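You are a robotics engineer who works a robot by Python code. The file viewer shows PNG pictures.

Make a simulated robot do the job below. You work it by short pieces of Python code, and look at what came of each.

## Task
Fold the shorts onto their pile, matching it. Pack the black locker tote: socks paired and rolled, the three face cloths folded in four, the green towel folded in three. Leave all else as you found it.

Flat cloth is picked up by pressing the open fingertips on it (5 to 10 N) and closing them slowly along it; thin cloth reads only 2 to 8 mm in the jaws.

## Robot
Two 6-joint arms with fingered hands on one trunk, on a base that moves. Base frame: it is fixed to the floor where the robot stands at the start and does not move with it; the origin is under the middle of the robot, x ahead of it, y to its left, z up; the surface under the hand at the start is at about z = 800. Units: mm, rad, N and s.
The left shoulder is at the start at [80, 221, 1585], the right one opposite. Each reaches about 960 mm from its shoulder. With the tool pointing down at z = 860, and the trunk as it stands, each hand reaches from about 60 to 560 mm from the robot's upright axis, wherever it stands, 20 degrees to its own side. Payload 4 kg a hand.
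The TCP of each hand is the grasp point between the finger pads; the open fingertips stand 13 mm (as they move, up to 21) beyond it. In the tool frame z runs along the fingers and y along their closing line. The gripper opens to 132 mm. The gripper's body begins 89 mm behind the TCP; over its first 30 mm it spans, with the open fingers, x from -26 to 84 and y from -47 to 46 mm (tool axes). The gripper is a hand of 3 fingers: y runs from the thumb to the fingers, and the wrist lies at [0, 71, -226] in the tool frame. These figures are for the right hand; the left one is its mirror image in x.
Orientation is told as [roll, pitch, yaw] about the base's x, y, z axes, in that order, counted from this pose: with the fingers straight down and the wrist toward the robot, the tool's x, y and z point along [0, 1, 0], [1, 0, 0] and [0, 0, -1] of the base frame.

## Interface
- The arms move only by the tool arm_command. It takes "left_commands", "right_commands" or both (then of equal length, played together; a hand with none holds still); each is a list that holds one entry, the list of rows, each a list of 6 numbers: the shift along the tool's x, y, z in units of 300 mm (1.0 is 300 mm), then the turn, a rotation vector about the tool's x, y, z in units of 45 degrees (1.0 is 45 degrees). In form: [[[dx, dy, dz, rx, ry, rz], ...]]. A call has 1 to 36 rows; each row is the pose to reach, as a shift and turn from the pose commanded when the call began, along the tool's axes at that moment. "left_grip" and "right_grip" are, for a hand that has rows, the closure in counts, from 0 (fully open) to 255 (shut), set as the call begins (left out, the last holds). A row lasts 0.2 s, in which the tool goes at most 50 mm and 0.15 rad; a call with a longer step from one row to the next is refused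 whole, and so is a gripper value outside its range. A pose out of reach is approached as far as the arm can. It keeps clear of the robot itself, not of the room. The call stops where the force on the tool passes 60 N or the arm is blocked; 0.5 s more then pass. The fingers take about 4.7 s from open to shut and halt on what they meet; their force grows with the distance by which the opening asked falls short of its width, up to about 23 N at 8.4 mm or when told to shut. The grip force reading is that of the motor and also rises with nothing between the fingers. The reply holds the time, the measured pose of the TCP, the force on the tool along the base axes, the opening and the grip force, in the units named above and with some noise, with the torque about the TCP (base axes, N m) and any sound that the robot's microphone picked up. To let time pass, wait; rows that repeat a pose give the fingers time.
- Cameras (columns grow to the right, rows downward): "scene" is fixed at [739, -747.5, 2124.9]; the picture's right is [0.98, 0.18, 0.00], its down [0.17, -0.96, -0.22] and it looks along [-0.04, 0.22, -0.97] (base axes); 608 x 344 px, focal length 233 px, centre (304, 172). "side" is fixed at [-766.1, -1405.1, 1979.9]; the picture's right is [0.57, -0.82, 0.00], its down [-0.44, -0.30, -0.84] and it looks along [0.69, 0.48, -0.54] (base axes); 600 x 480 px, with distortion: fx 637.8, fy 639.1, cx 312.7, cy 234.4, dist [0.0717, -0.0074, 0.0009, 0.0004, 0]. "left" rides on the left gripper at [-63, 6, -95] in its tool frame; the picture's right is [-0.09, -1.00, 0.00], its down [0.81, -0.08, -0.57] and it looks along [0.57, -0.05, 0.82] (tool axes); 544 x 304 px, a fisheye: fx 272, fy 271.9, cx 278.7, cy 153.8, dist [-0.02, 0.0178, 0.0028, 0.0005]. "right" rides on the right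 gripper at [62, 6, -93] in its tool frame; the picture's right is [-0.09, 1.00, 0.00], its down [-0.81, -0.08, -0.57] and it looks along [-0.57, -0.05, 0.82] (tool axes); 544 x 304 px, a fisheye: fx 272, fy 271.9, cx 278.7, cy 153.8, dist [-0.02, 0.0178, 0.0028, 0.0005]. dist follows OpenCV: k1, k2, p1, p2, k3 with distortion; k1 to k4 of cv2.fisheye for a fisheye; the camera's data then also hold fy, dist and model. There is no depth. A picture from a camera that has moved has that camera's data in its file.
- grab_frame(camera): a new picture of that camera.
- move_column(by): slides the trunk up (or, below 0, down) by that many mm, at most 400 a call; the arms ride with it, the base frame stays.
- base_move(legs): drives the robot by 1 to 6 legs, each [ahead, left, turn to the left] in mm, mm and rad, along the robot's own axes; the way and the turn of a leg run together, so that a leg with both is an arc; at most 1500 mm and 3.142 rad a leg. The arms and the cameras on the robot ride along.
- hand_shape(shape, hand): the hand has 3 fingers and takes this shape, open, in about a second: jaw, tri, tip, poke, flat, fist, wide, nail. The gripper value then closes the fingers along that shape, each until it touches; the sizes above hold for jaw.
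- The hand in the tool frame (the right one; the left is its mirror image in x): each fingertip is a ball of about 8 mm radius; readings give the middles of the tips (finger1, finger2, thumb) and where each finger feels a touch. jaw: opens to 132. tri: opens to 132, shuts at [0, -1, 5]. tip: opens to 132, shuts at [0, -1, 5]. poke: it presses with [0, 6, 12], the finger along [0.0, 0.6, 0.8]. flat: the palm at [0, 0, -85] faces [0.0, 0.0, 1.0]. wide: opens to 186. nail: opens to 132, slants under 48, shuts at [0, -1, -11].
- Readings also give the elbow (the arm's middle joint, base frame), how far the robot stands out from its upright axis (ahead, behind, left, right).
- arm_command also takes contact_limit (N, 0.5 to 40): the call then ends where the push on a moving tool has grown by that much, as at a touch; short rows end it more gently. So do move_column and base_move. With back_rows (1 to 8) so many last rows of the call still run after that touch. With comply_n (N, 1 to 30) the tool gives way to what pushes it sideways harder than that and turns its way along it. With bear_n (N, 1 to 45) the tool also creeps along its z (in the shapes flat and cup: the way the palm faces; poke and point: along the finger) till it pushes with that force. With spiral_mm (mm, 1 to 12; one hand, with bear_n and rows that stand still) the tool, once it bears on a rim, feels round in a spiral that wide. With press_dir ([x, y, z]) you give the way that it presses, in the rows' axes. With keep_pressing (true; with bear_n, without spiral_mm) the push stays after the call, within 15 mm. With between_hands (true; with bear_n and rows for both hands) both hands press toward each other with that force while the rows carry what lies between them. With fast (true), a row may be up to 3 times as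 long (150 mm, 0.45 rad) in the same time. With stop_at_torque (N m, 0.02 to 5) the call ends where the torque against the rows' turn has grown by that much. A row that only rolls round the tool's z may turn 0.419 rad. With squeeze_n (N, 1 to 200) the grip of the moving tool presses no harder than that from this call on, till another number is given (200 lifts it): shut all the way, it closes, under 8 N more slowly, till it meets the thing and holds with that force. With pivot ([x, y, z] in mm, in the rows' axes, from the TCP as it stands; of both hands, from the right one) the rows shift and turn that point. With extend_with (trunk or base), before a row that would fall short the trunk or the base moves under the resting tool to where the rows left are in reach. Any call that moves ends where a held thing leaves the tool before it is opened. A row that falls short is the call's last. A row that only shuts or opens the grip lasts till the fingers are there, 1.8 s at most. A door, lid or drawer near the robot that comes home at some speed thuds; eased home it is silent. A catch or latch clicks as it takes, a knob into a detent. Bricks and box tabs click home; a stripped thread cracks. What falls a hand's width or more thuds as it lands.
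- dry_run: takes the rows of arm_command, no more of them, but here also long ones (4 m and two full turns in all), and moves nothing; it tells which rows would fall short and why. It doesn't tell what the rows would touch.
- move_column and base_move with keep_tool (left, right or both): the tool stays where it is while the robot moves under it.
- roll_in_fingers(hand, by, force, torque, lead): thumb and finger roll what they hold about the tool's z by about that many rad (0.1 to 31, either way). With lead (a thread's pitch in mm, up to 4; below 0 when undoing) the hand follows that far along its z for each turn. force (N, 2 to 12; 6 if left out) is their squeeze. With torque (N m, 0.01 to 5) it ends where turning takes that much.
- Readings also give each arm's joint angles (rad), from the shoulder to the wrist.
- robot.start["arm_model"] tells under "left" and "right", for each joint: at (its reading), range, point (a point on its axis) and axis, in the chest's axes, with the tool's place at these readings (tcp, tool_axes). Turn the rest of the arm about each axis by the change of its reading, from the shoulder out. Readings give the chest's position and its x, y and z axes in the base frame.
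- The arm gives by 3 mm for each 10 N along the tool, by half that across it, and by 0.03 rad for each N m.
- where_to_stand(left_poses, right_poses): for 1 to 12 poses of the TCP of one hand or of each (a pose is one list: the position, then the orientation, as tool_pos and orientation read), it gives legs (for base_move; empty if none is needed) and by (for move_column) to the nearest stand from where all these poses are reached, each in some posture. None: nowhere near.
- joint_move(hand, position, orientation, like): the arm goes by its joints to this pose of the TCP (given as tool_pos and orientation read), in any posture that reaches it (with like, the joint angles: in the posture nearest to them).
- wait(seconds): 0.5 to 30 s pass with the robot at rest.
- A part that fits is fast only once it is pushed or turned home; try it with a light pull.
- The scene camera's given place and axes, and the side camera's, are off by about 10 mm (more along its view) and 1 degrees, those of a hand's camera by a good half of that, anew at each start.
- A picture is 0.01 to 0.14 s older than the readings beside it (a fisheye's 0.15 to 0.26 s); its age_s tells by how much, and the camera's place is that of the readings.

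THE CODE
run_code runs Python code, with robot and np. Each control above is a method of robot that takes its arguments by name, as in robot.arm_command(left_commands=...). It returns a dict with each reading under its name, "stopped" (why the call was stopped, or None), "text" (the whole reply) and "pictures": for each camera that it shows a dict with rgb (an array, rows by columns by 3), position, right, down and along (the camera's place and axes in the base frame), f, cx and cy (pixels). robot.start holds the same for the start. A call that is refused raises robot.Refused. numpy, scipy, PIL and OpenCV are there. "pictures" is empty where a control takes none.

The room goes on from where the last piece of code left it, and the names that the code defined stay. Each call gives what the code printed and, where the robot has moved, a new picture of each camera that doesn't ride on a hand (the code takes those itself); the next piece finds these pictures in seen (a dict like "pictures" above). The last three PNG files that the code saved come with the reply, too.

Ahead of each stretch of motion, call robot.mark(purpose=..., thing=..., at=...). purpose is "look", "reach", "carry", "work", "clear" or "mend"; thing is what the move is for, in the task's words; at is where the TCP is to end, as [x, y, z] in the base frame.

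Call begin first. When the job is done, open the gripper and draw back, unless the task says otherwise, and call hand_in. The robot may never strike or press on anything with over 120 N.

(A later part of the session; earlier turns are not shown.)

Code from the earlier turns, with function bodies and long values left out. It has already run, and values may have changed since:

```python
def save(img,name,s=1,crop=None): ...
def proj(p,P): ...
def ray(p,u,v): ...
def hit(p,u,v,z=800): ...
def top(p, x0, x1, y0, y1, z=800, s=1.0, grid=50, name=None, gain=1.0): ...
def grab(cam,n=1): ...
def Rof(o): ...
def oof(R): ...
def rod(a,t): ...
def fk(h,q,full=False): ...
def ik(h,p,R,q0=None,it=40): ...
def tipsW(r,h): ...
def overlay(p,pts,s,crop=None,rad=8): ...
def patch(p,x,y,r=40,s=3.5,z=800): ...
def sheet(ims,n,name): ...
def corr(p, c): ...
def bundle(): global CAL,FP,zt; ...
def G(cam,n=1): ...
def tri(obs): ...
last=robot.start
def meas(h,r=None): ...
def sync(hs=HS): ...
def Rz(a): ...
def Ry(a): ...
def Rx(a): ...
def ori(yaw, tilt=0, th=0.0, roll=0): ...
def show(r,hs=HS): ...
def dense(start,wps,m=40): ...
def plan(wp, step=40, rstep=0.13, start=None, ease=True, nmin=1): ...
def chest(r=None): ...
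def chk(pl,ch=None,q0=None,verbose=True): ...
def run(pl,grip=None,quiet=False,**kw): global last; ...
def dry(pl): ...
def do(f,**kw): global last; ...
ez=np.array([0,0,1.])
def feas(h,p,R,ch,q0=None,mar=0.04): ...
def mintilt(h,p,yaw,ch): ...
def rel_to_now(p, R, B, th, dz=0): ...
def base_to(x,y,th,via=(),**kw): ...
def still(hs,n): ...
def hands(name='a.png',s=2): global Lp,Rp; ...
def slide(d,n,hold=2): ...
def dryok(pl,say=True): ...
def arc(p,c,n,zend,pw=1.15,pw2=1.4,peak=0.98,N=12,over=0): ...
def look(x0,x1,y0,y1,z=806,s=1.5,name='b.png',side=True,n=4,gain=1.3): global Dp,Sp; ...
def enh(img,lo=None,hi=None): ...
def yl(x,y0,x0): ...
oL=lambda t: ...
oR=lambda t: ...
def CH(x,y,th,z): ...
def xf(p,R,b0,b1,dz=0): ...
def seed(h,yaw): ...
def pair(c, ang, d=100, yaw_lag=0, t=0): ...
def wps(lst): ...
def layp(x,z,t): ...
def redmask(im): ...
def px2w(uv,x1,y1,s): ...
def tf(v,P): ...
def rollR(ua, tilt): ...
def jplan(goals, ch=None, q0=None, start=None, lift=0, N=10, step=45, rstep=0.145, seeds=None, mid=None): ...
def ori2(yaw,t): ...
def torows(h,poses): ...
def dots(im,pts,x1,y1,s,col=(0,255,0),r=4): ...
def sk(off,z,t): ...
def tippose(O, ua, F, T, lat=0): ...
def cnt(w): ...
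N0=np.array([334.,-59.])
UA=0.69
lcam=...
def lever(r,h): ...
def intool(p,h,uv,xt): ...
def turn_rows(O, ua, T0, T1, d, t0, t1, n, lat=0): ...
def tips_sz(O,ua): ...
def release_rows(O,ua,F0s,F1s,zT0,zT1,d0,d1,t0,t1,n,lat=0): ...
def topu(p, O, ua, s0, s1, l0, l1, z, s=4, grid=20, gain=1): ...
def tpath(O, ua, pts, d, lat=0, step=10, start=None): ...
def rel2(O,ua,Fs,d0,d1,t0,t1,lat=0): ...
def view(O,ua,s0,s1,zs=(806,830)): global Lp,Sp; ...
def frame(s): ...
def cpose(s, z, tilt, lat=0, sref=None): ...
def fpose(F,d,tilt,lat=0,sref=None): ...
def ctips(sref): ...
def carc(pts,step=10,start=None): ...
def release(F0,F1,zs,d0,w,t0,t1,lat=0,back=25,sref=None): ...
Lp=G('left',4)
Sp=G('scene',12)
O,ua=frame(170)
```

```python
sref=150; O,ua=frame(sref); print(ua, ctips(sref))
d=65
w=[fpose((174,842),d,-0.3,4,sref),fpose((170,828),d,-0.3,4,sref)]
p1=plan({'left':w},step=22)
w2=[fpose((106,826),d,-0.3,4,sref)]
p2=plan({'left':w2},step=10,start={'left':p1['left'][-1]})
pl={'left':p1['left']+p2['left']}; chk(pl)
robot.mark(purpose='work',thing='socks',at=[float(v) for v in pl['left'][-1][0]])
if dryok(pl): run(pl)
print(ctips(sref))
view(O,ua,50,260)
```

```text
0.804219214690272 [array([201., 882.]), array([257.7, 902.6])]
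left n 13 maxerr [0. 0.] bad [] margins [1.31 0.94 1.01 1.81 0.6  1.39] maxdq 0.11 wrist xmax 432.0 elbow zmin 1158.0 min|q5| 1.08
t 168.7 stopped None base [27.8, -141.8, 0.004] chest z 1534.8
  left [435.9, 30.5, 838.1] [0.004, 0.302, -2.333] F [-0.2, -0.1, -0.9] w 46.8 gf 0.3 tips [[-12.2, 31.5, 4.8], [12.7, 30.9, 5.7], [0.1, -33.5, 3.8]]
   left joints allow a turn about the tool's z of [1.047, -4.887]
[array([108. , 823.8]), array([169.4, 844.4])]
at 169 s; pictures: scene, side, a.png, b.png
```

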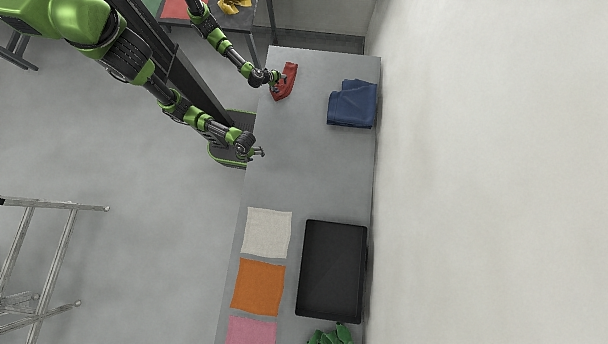

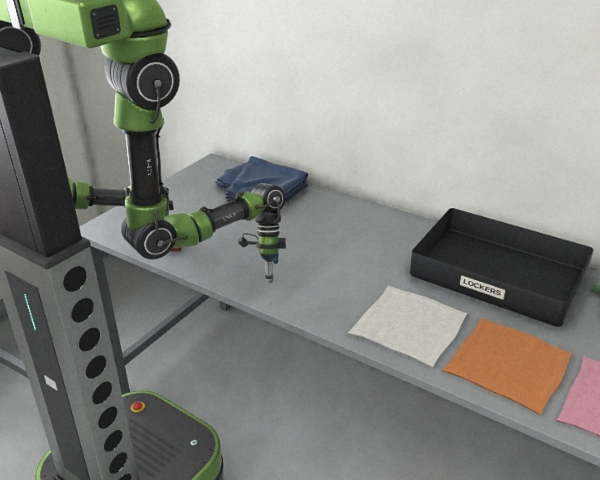

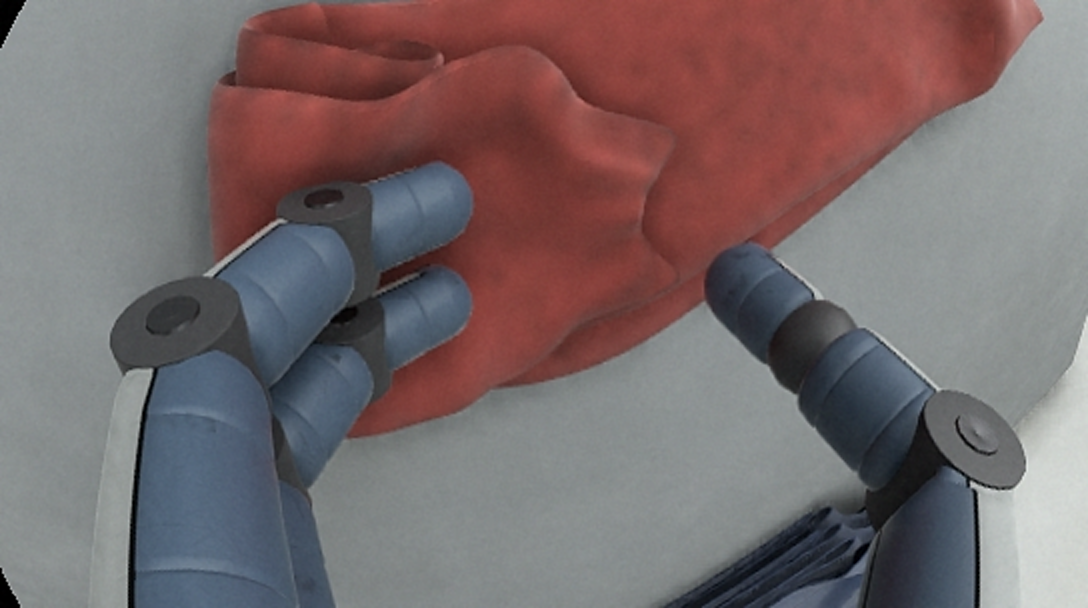

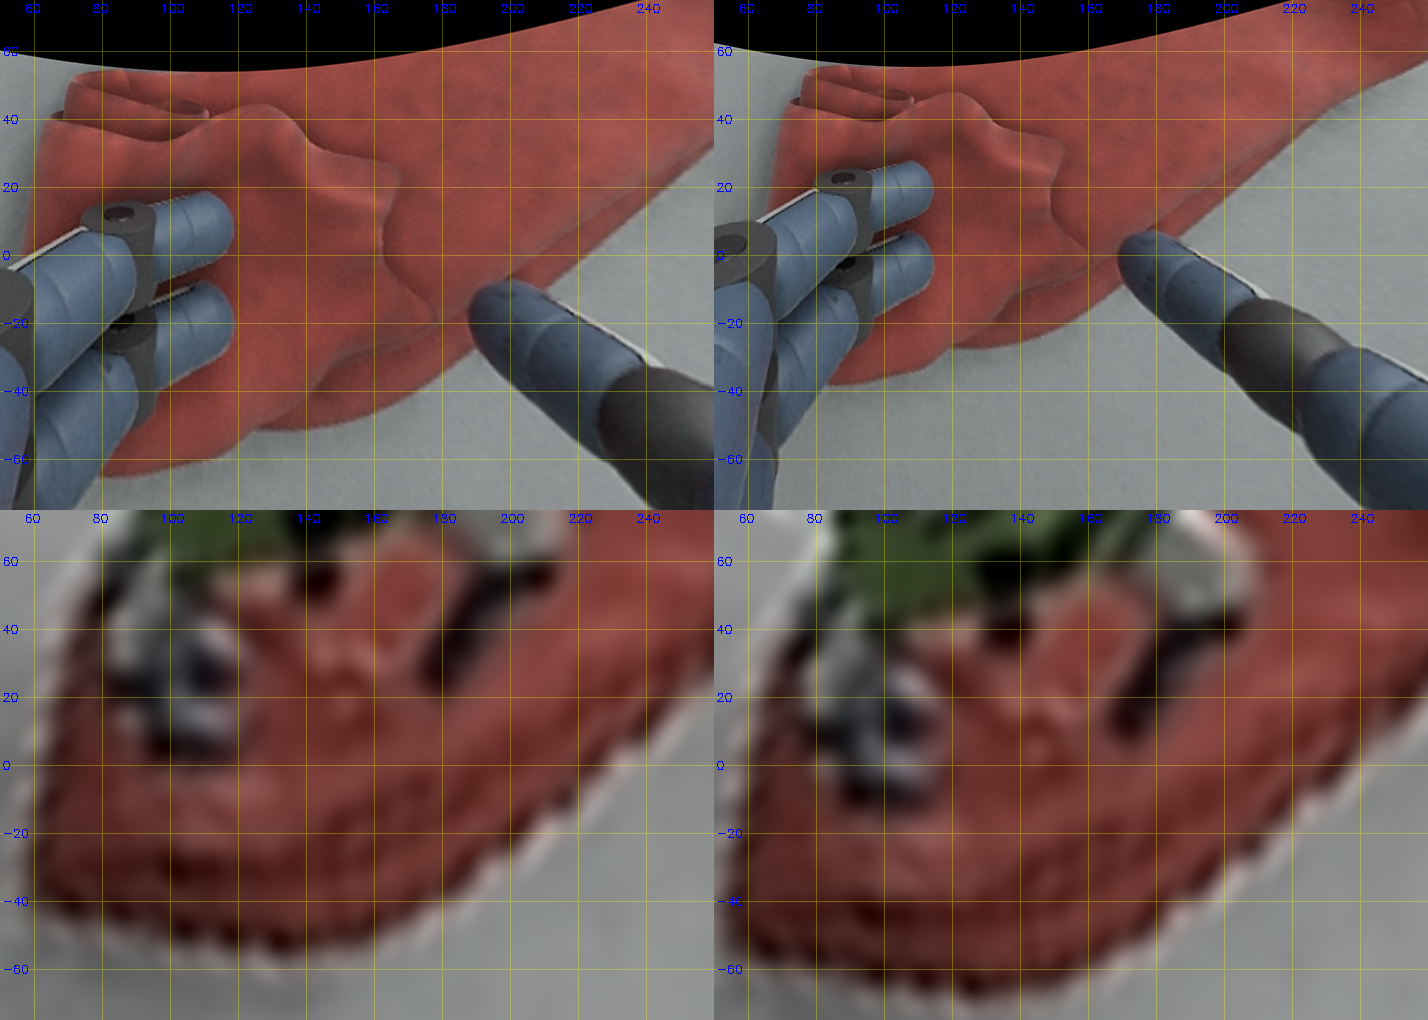

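```python
O,ua=frame(150)
F=np.array([108,824.5]); T=np.array([186,812.0])
p1=plan({'left':[tippose(O,ua,F,T+[0,10],8),tippose(O,ua,F,T,8)]},step=8,rstep=0.12)
chk(p1)
robot.mark(purpose='work',thing='socks',at=[float(v) for v in p1['left'][-1][0]])
if dryok(p1): run(p1,grip={'left':cnt(61)})
print(tips_sz(O,ua))
lcam('a.png',2)
```

```text
left n 5 maxerr [0.03 0.  ] bad [] margins [1.36 0.94 1.02 1.88 0.79 1.03] maxdq 0.14 wrist xmax 419.0 elbow zmin 1158.0 min|q5| 1.12
t 170.2 stopped None base [27.8, -141.8, 0.004] chest z 1534.9
  left [441.4, 41.9, 823.1] [0.004, -0.155, -2.333] F [-0.9, 0.8, 4.8] w 61.3 gf 0.1 tips [[-11.4, 37.7, 5.1], [11.8, 41.1, 5.2], [-0.5, -39.8, 3.6]]
   left joints allow a turn about the tool's z of [0.698, -1.745]
(array([108.54367662, 824.09514764]), array([187.02920571, 813.39688297]))
at 170 s; pictures: scene, side, a.png
```

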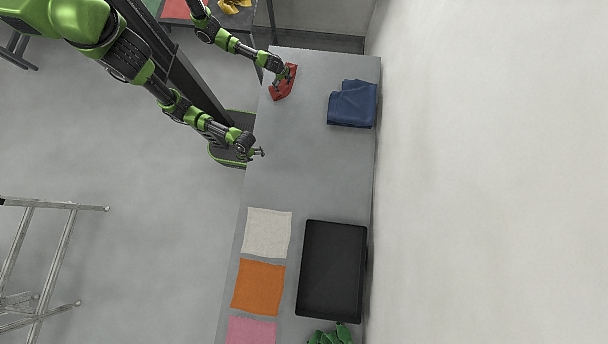

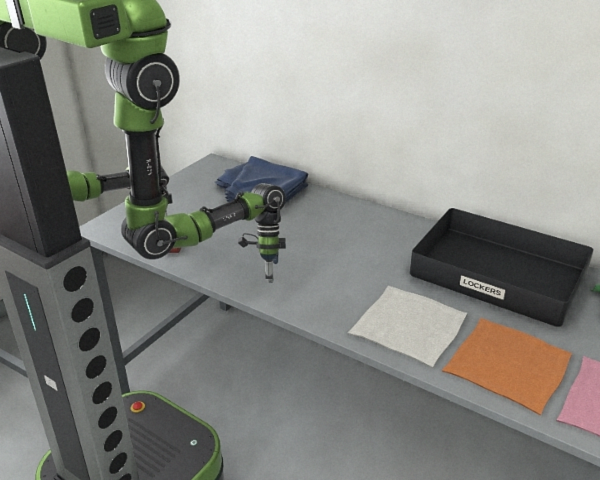

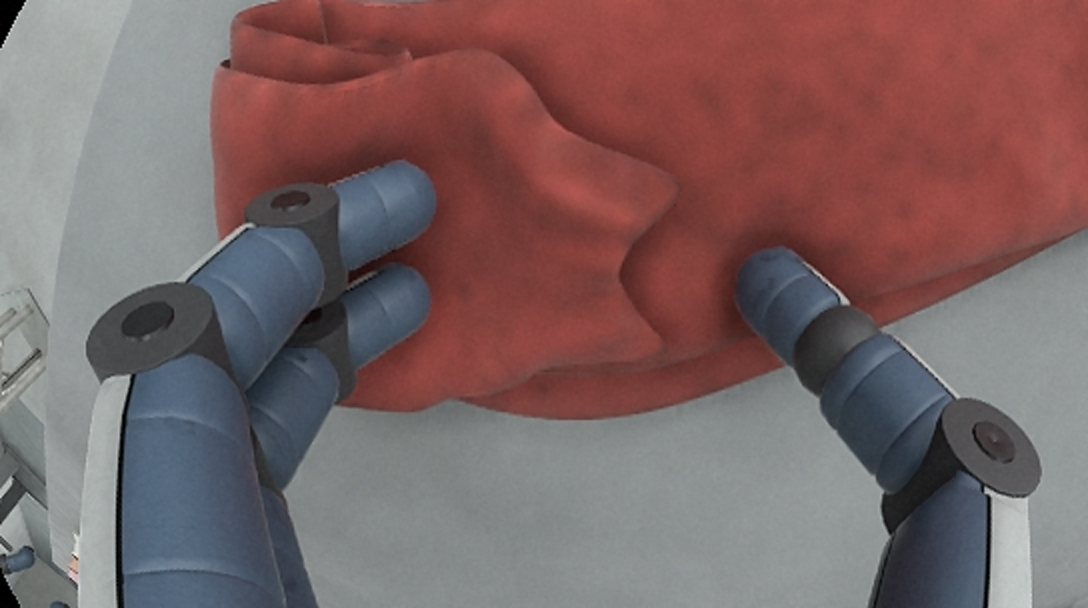

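```python
T=np.array([186.5,812.2]); rows=[]
for i in range(1,13):
    dd=min(141,79+5.6*i-2); rows.append(tippose(O,ua,np.array([T[0]-dd,824.0]),T,8))
pl={'left':rows}; chk(pl)
if dryok(pl): run(pl,grip={'left':cnt(123.5)})
print(tips_sz(O,ua))
view(O,ua,0,210)
```

```text
left n 12 maxerr [0.02 0.  ] bad [] margins [1.53 0.97 1.01 2.25 0.85 1.05] maxdq 0.02 wrist xmax 415.0 elbow zmin 1159.0 min|q5| 1.12
t 172.9 stopped None base [27.8, -141.8, 0.004] chest z 1534.8
  left [419.7, 19.5, 821.7] [0.005, -0.082, -2.333] F [0.3, 1.0, 2.9] w 121.9 gf 0.2 tips [[-11.9, 69.7, 4.2], [12.7, 69.4, 4.7], [0.0, -70.6, 4.6]]
   left joints allow a turn about the tool's z of [0.873, -1.745]
(array([ 47.39959871, 822.9637121 ]), array([187.06314672, 811.33279943]))
at 173 s; pictures: scene, side, a.png, b.png
```

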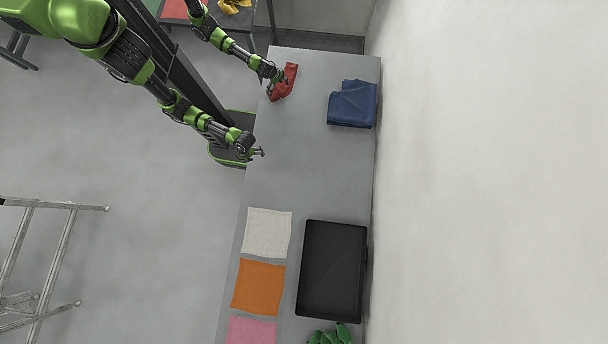

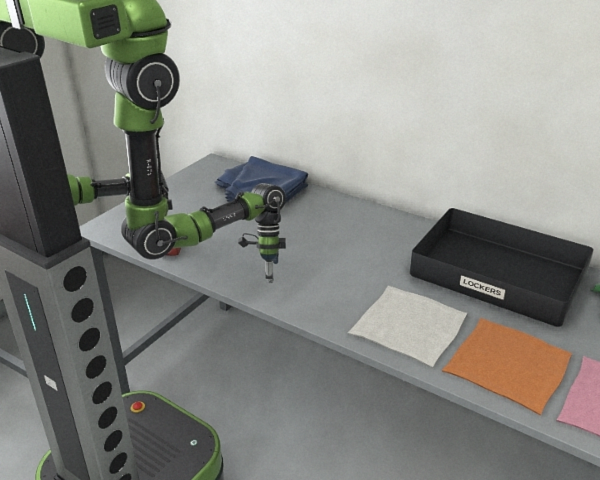

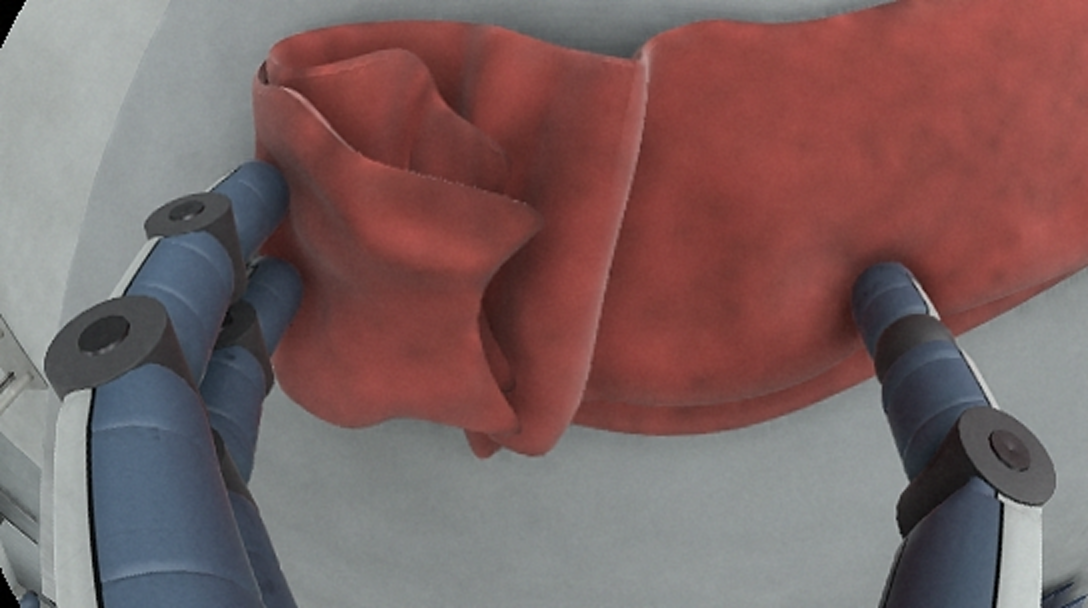

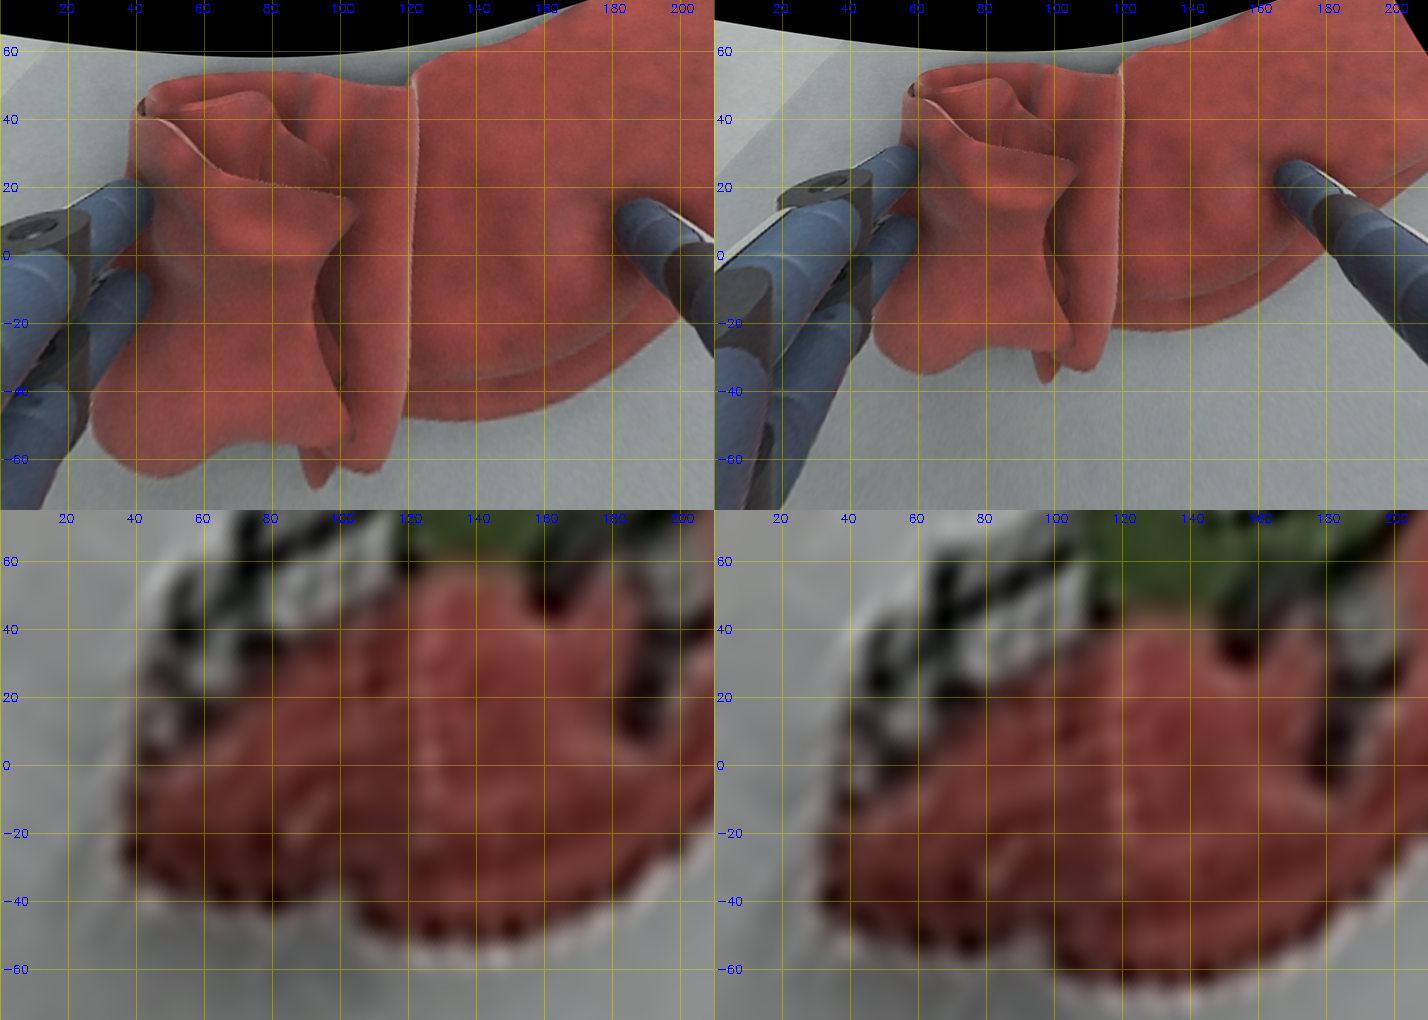

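```python
rows=[]
for i in range(1,13):
    dd=max(81,140-5.6*i+2)
    if i<=3: T=np.array([187,812.5+(i==3)*2]); F=np.array([187-dd,824-i])
    else:
        F=np.array([63,818.5]); T=np.array([63+dd,{4:819,10:819,11:815,12:812.0}.get(i,822)])
    rows.append(tippose(O,ua,F,T,8))
pl={'left':rows}; chk(pl)
if dryok(pl): run(pl,grip={'left':cnt(63)})
print(tips_sz(O,ua)); print(lever(last,'left'))
lcam('a.png',2)
```

```text
left n 12 maxerr [0.02 0.  ] bad [] margins [1.41 0.94 1.01 2.11 0.81 1.19] maxdq 0.07 wrist xmax 387.0 elbow zmin 1159.0 min|q5| 1.15
t 176.1 stopped None base [27.8, -141.8, 0.004] chest z 1534.9
  left [411.9, 9.7, 819.9] [0.005, -0.075, -2.333] F [-1.1, 2.0, 5.2] w 63.4 gf 0.1 tips [[-11.9, 39.3, 5.2], [12.0, 40.1, 5.6], [-0.1, -41.4, 3.6]]
   left joints allow a turn about the tool's z of [0.873, -1.745]
(array([ 64.6159483 , 817.49020637]), array([145.62130697, 813.20757665]))
[63.46153846 13.46153846  0.        ]
at 176 s; pictures: scene, side, a.png
```

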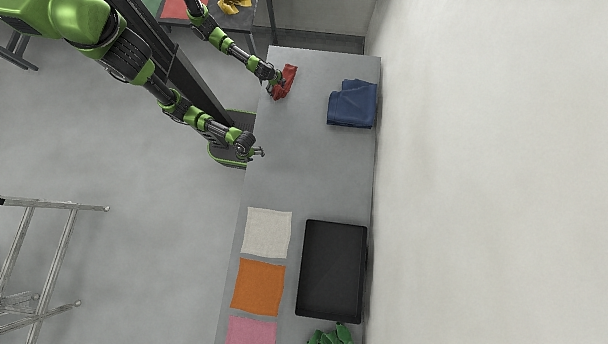

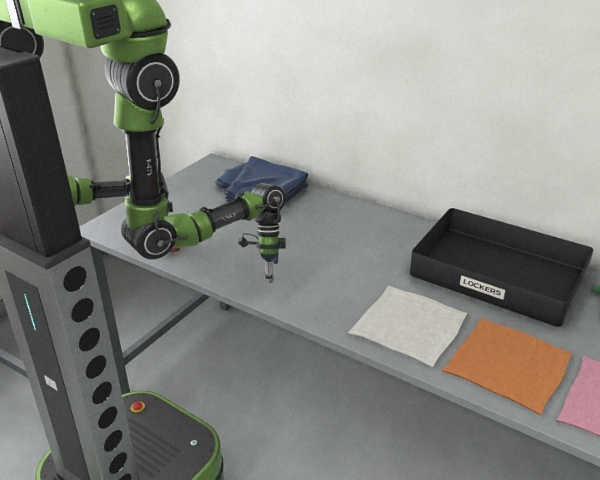

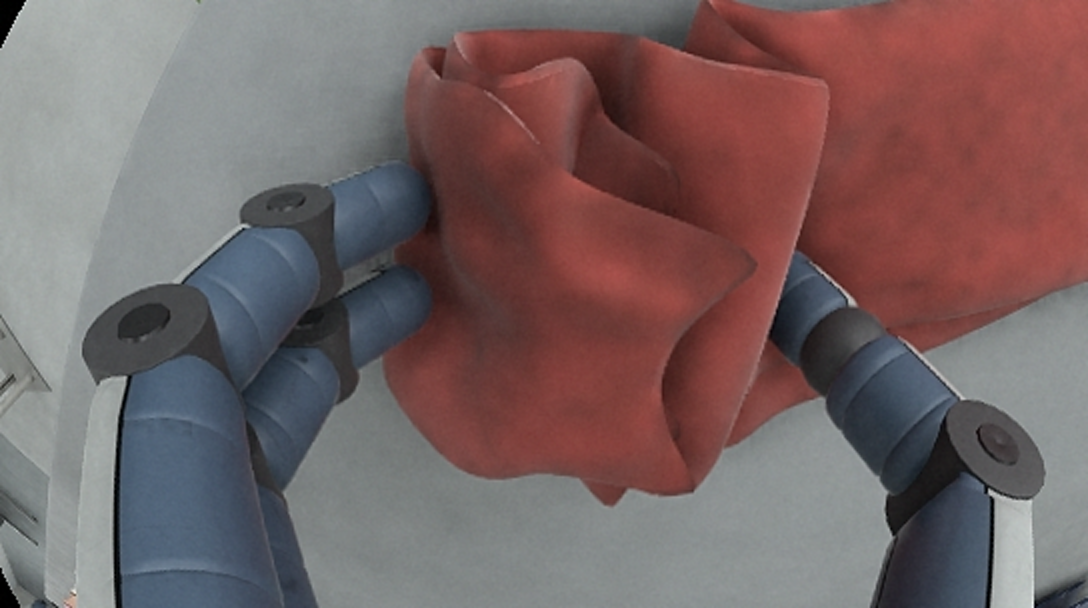

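```python
view(O,ua,20,230,zs=(806,830))
Sp=G('scene',8)
top(Sp,290,600,-110,300,z=808,s=3,name='c.png',gain=1.3);
```

```text
at 176 s; pictures: a.png, b.png, c.png
```

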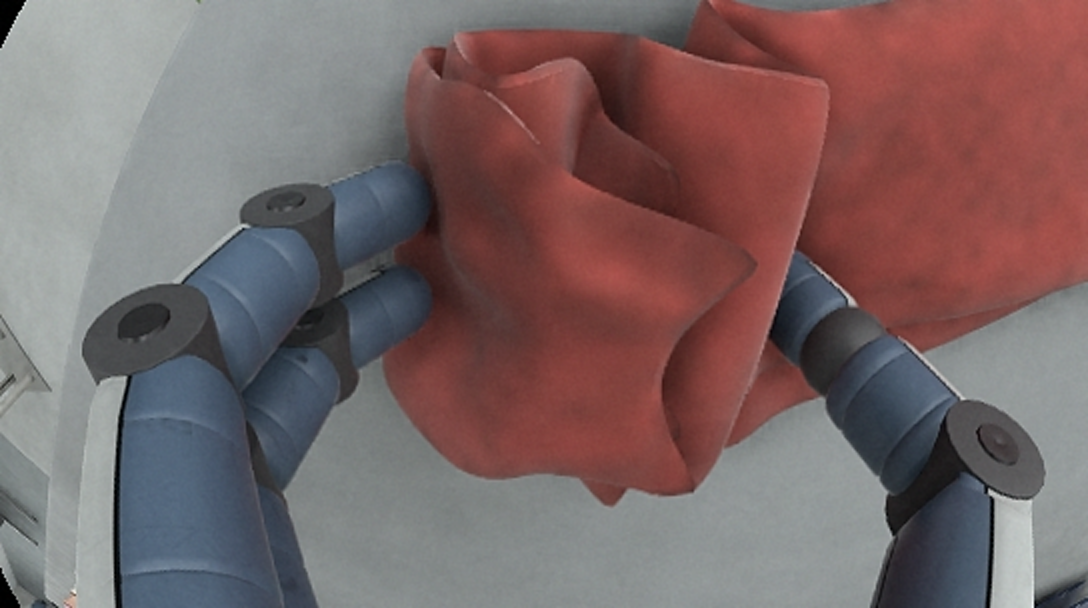

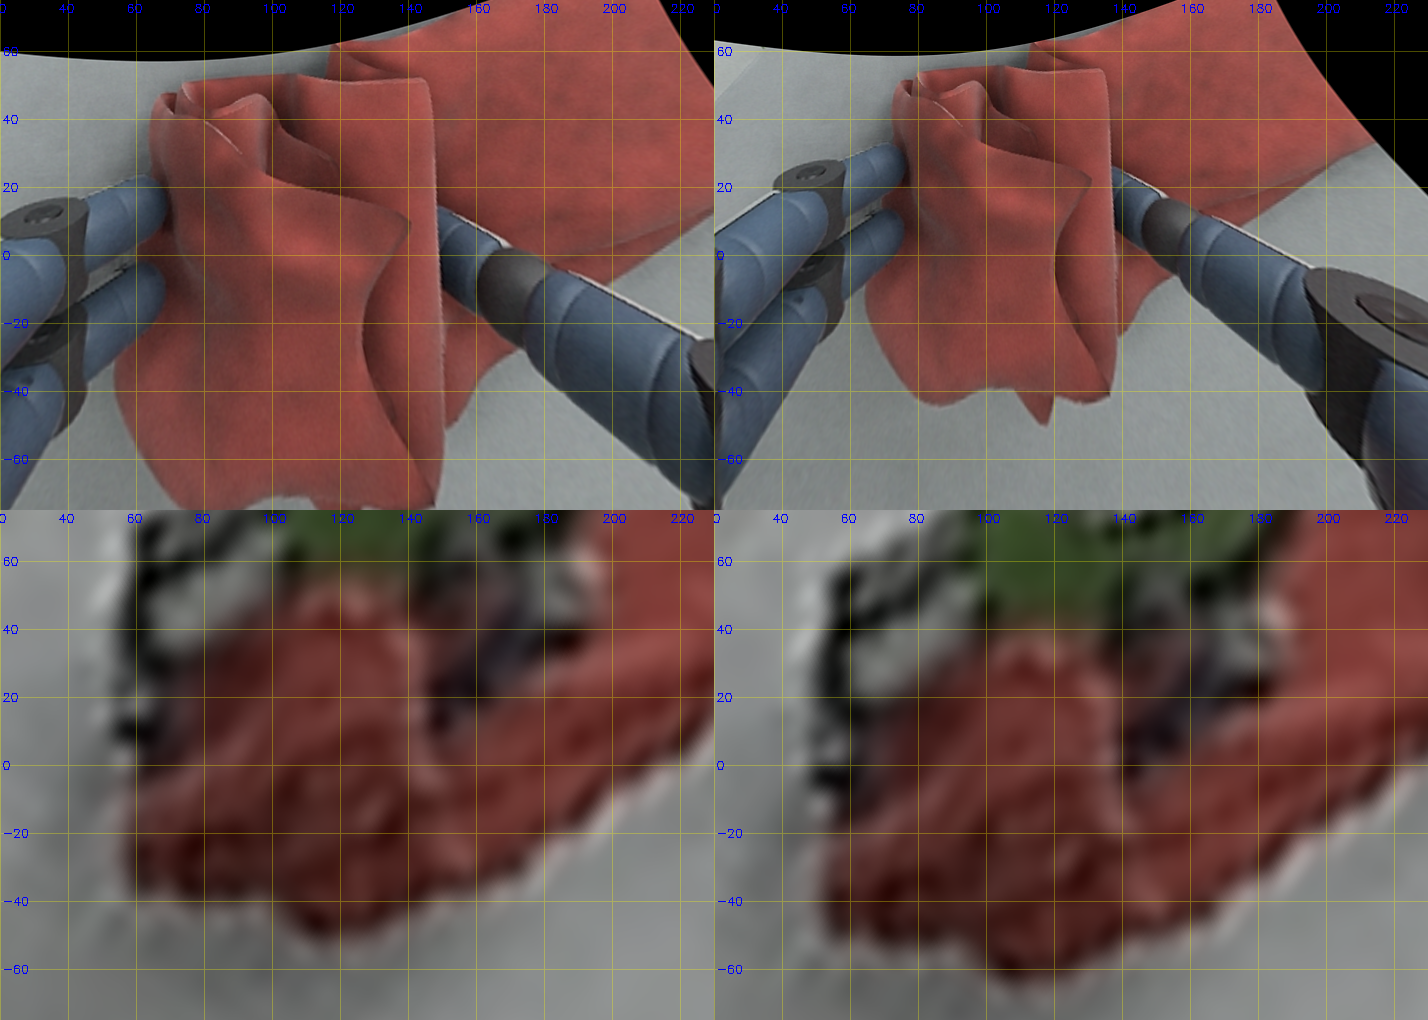

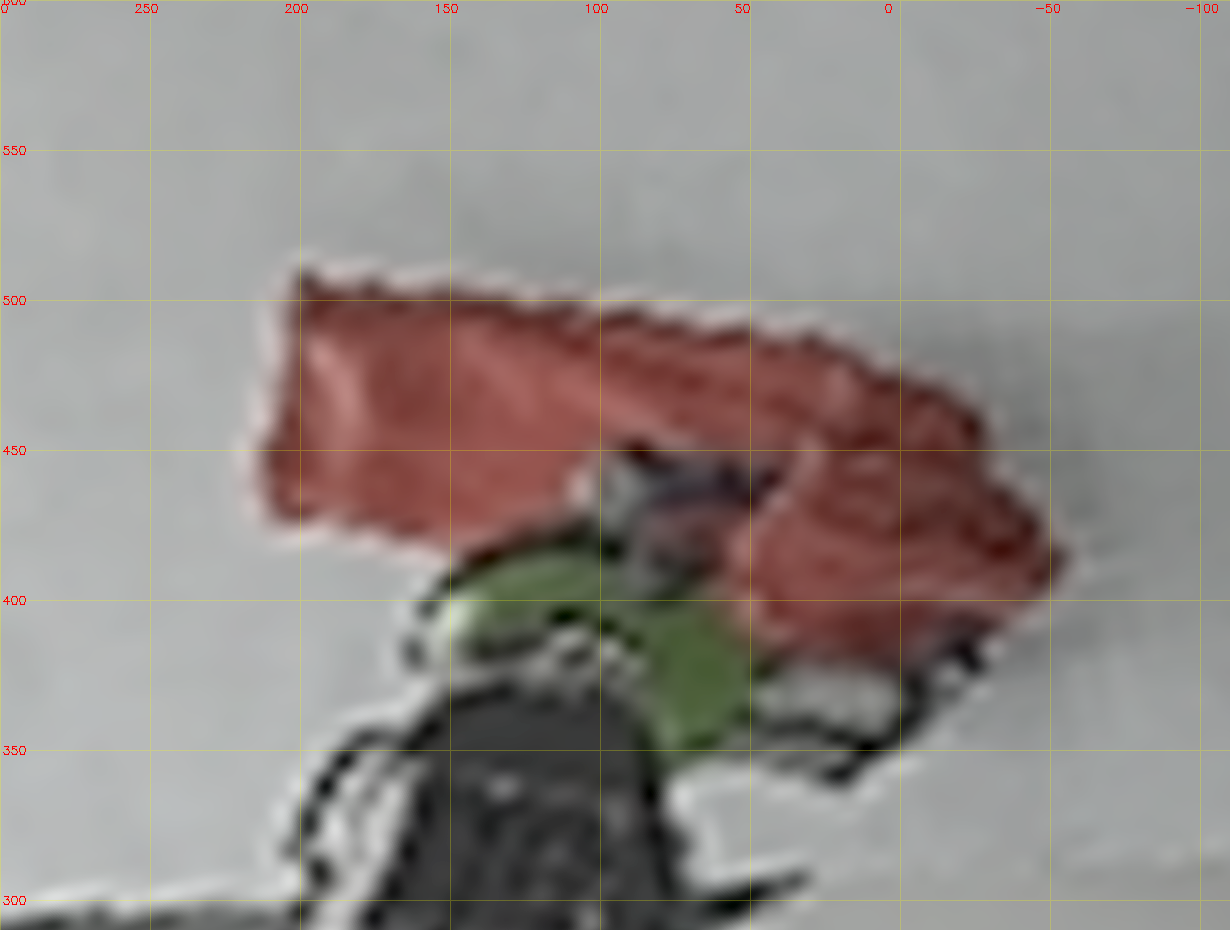

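```python
def fp(O,ua,F,d,t,lat=0):
    F=np.array(F,float); return tippose(O,ua,F,F+d*np.array([np.cos(t),-np.sin(t)]),lat)
A=[((62,817),85,-0.02),((59,815),90,-0.08),((57,813),96,-0.18),((56,812),101,-0.3),((56,811.5),101,-0.43),((56,811),101,-0.54)]
pl={'left':[fp(O,ua,F,d,t,7-i*.5) for i,(F,d,t) in enumerate(A)]}; chk(pl)
robot.mark(purpose='reach',thing='socks',at=[float(v) for v in fp(O,ua,(69,810.5),27,-.58,4)[0]])
if dryok(pl): run(pl,grip={'left':cnt(83)})
print(tips_sz(O,ua))
view(O,ua,20,230,zs=(806,826))
```

```text
left n 6 maxerr [0.02 0.  ] bad [] margins [1.02 0.93 1.01 1.63 0.49 1.35] maxdq 0.12 wrist xmax 361.0 elbow zmin 1160.0 min|q5| 1.2
t 177.9 stopped None base [27.8, -141.8, 0.004] chest z 1534.8
  left [408.6, 2.5, 839.8] [0.004, 0.541, -2.332] F [-0.1, -0.8, -2.7] w 82.6 gf 0.1 tips [[-12.6, 48.8, 5.0], [12.6, 49.2, 4.9], [0.0, -50.6, 4.5]]
   left joints allow a turn about the tool's z of [1.396, -4.538]
(array([ 57.68037692, 810.32224435]), array([142.82392684, 862.00132556]))
at 178 s; pictures: scene, side, a.png, b.png
```

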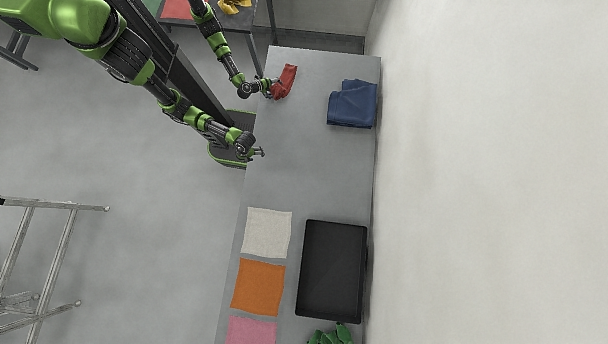

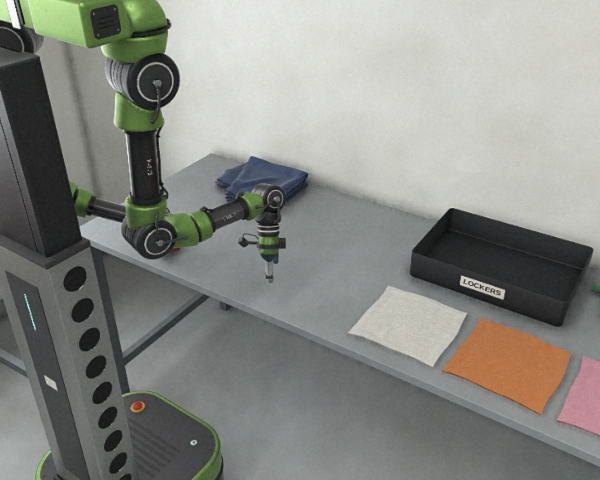

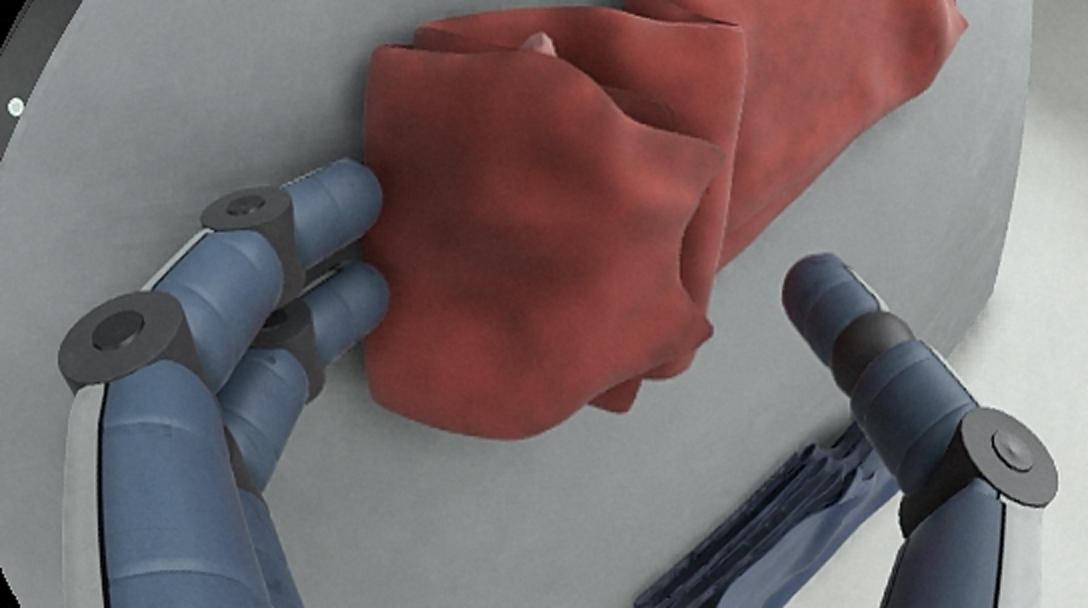

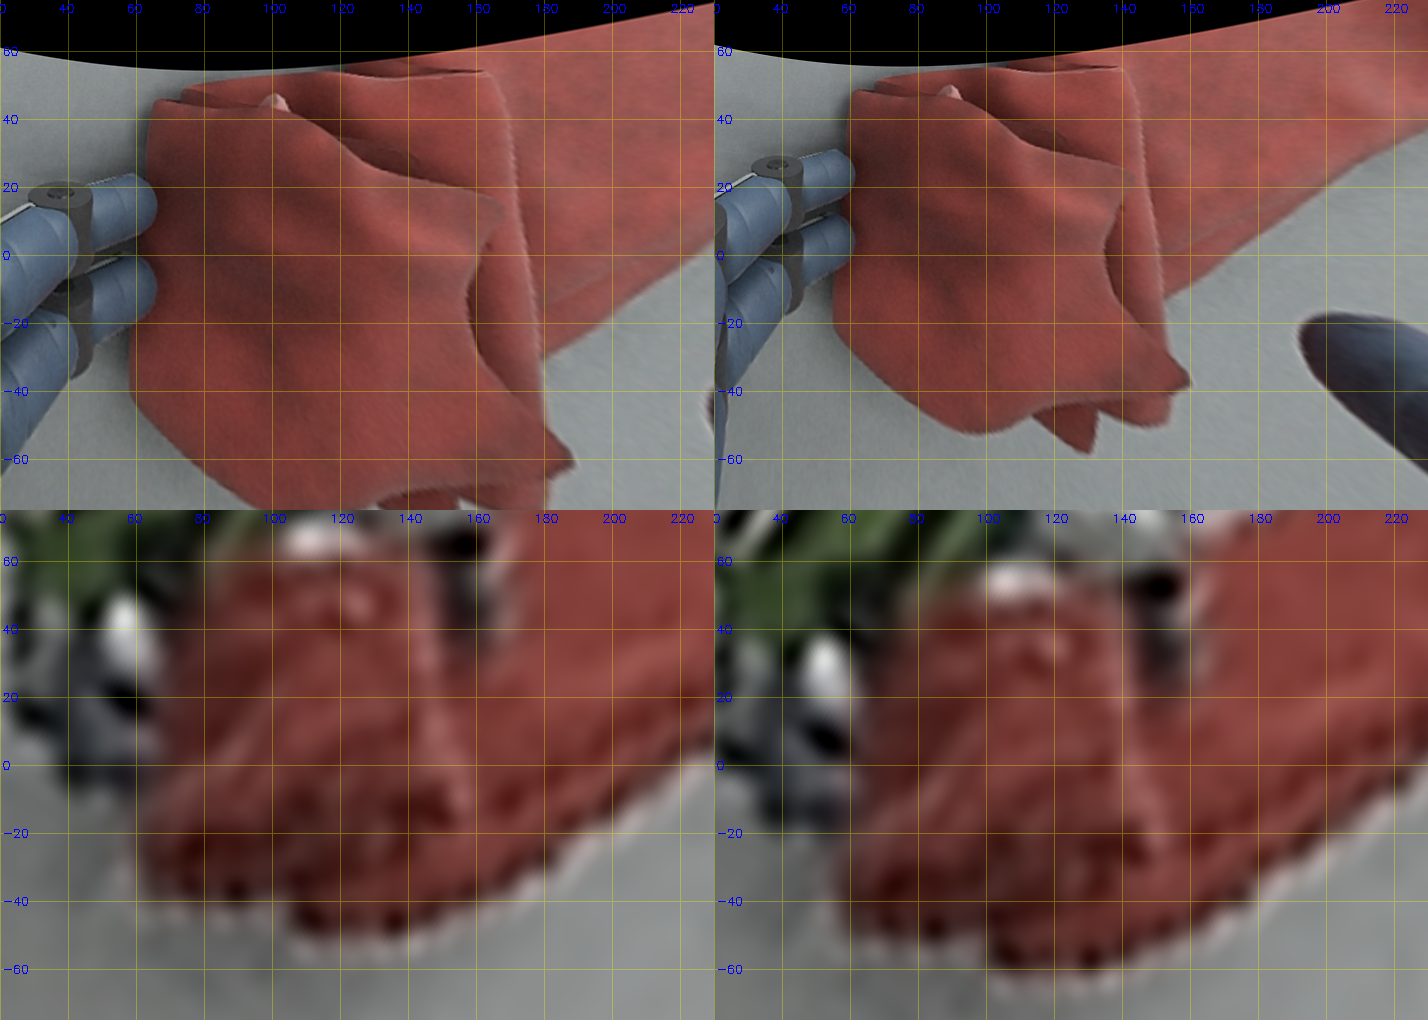

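```python
ds=[max(24,100-5.6*i+2) for i in range(1,16)]
rows=[]
for dd in ds:
    t=np.interp(dd,[24,36,48,62,100],[-0.6,-0.45,-0.42,-0.54,-0.54])
    Fs=np.interp(dd,[24,36,48,100],[66,58,55,56])
    rows.append(fp(O,ua,(Fs,810.8),dd,t,4))
pl={'left':rows}; chk(pl)
if dryok(pl): run(pl,grip={'left':255},squeeze_n=8)
print(tips_sz(O,ua))
view(O,ua,20,230,zs=(806,826))
```

```text
left n 15 maxerr [0.03 0.  ] bad [] margins [0.9  0.97 1.18 1.63 0.39 1.8 ] maxdq 0.07 wrist xmax 286.0 elbow zmin 1158.0 min|q5| 1.49
t 181.4 stopped None base [27.8, -141.8, 0.004] chest z 1534.8
  left [392.3, -15.4, 819.5] [0.0, 0.599, -2.333] F [-0.8, -1.5, -1.6] w 0.0 gf 5.9 tips [[-12.1, 6.0, 7.4], [11.5, 7.9, 7.4], [0.0, -14.2, 5.7]]
   left joints allow a turn about the tool's z of [1.571, -4.363]
(array([ 71.36389811, 809.469814  ]), array([ 87.87434531, 822.79857024]))
at 182 s; pictures: scene, side, a.png, b.png
```

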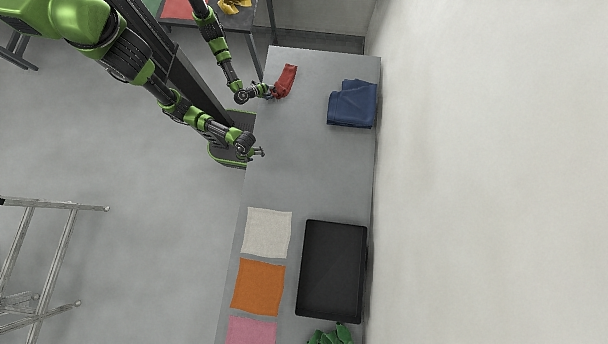

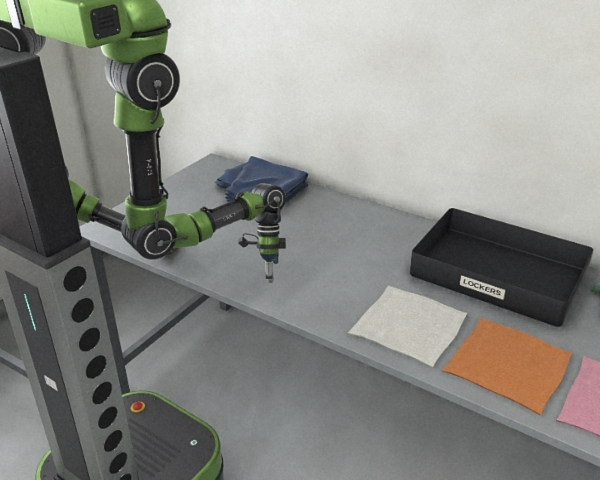

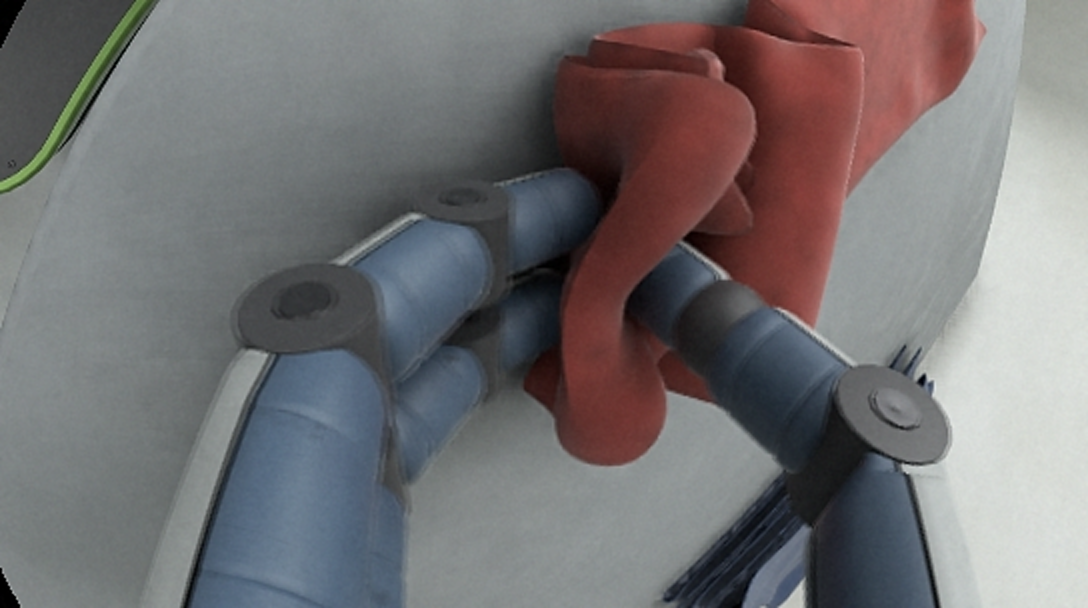

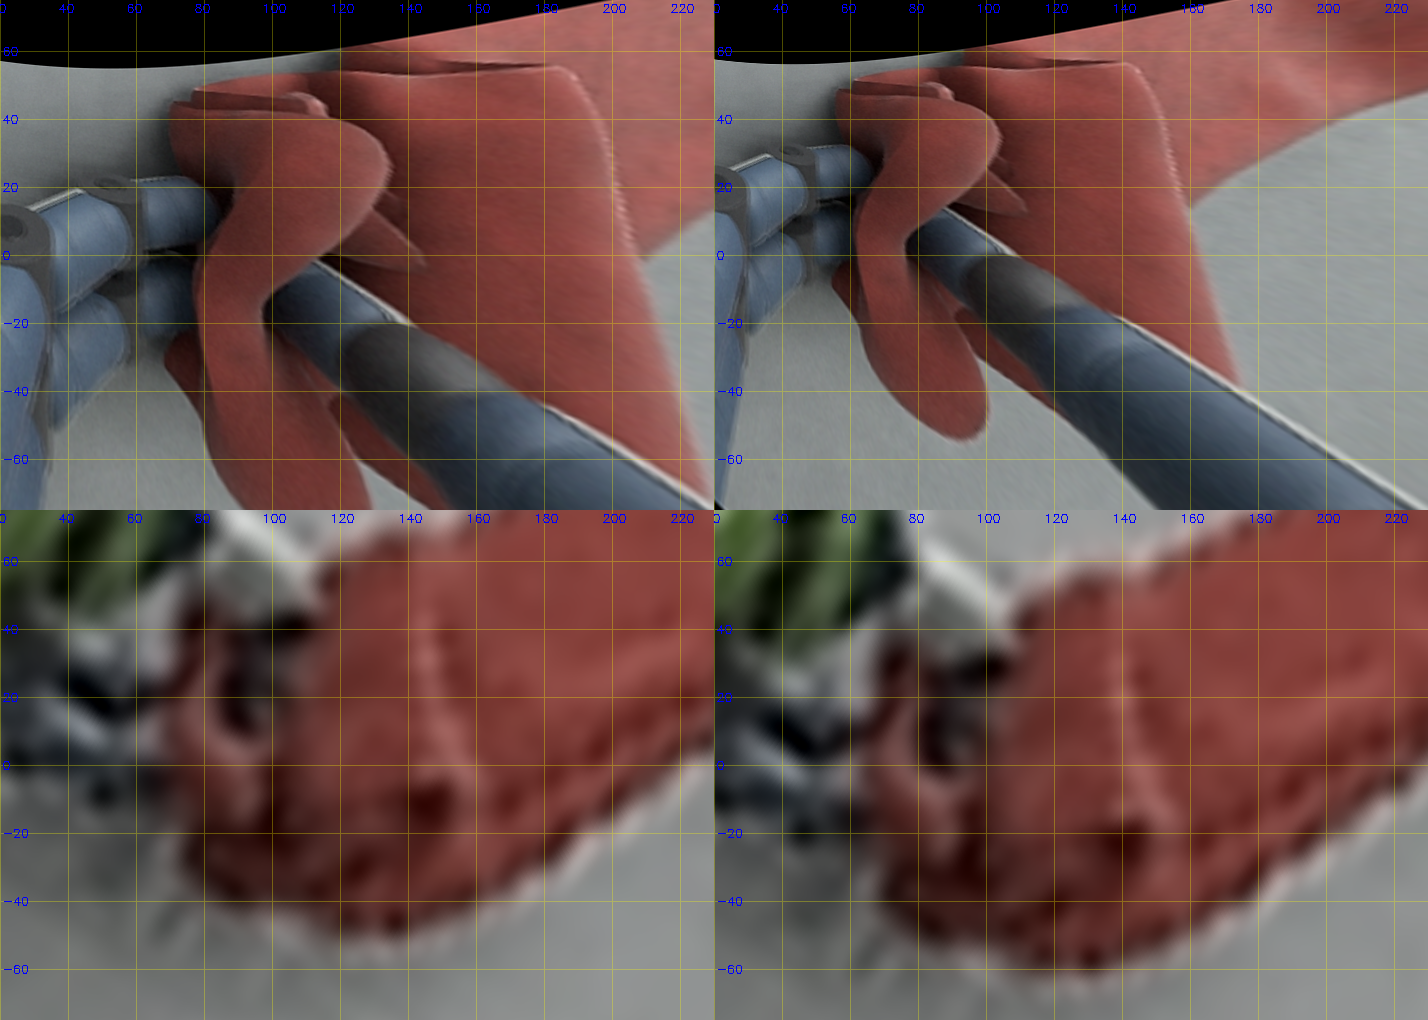

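```python
def mp(O,ua,s,z,t,lat=0,ua2=None):
    u3=np.array([np.cos(ua),np.sin(ua),0]); R=rollR(ua if ua2 is None else ua2,t)
    return np.r_[O,0]+u3*s+np.array([-u3[1],u3[0],0])*lat+ez*z-R[:,2]*6,R
pl=plan({'left':[mp(O,ua,66,850,-0.55,4),mp(O,ua,30,895,-0.5,4)]},step=20); chk(pl)
robot.mark(purpose='work',thing='socks',at=[float(v) for v in mp(O,ua,95,828,.95,4)[0]])
if dryok(pl): run(pl)
print(tips_sz(O,ua))
view(O,ua,0,210,zs=(806,840))
Dp=G('side',6); 
uv=proj(Dp,np.array([[420,10,830.]]))[0]; print(uv)
save(Dp['rgb'],'c.png',6,crop=(int(uv[0])-70,int(uv[1])-60,int(uv[0])+70,int(uv[1])+40))
```

```text
left n 6 maxerr [0. 0.] bad [] margins [0.79 0.93 0.95 1.64 0.22 1.71] maxdq 0.1 wrist xmax 266.0 elbow zmin 1159.0 min|q5| 1.62
t 183.6 stopped None base [27.8, -141.8, 0.004] chest z 1534.8
  left [360.3, -48.1, 898.5] [0.005, 0.503, -2.332] F [-0.4, -1.0, -2.3] w 0.0 gf 7.9 tips [[-12.8, 7.2, 6.2], [11.4, 8.1, 5.3], [0.6, -10.6, 6.2]]
   left joints allow a turn about the tool's z of [1.571, -0.349]
(array([ 23.24938452, 889.77146019]), array([ 39.4594984 , 898.18042114]))
[164.97078281 236.73543733]
at 184 s; pictures: scene, side, a.png, b.png, c.png
```

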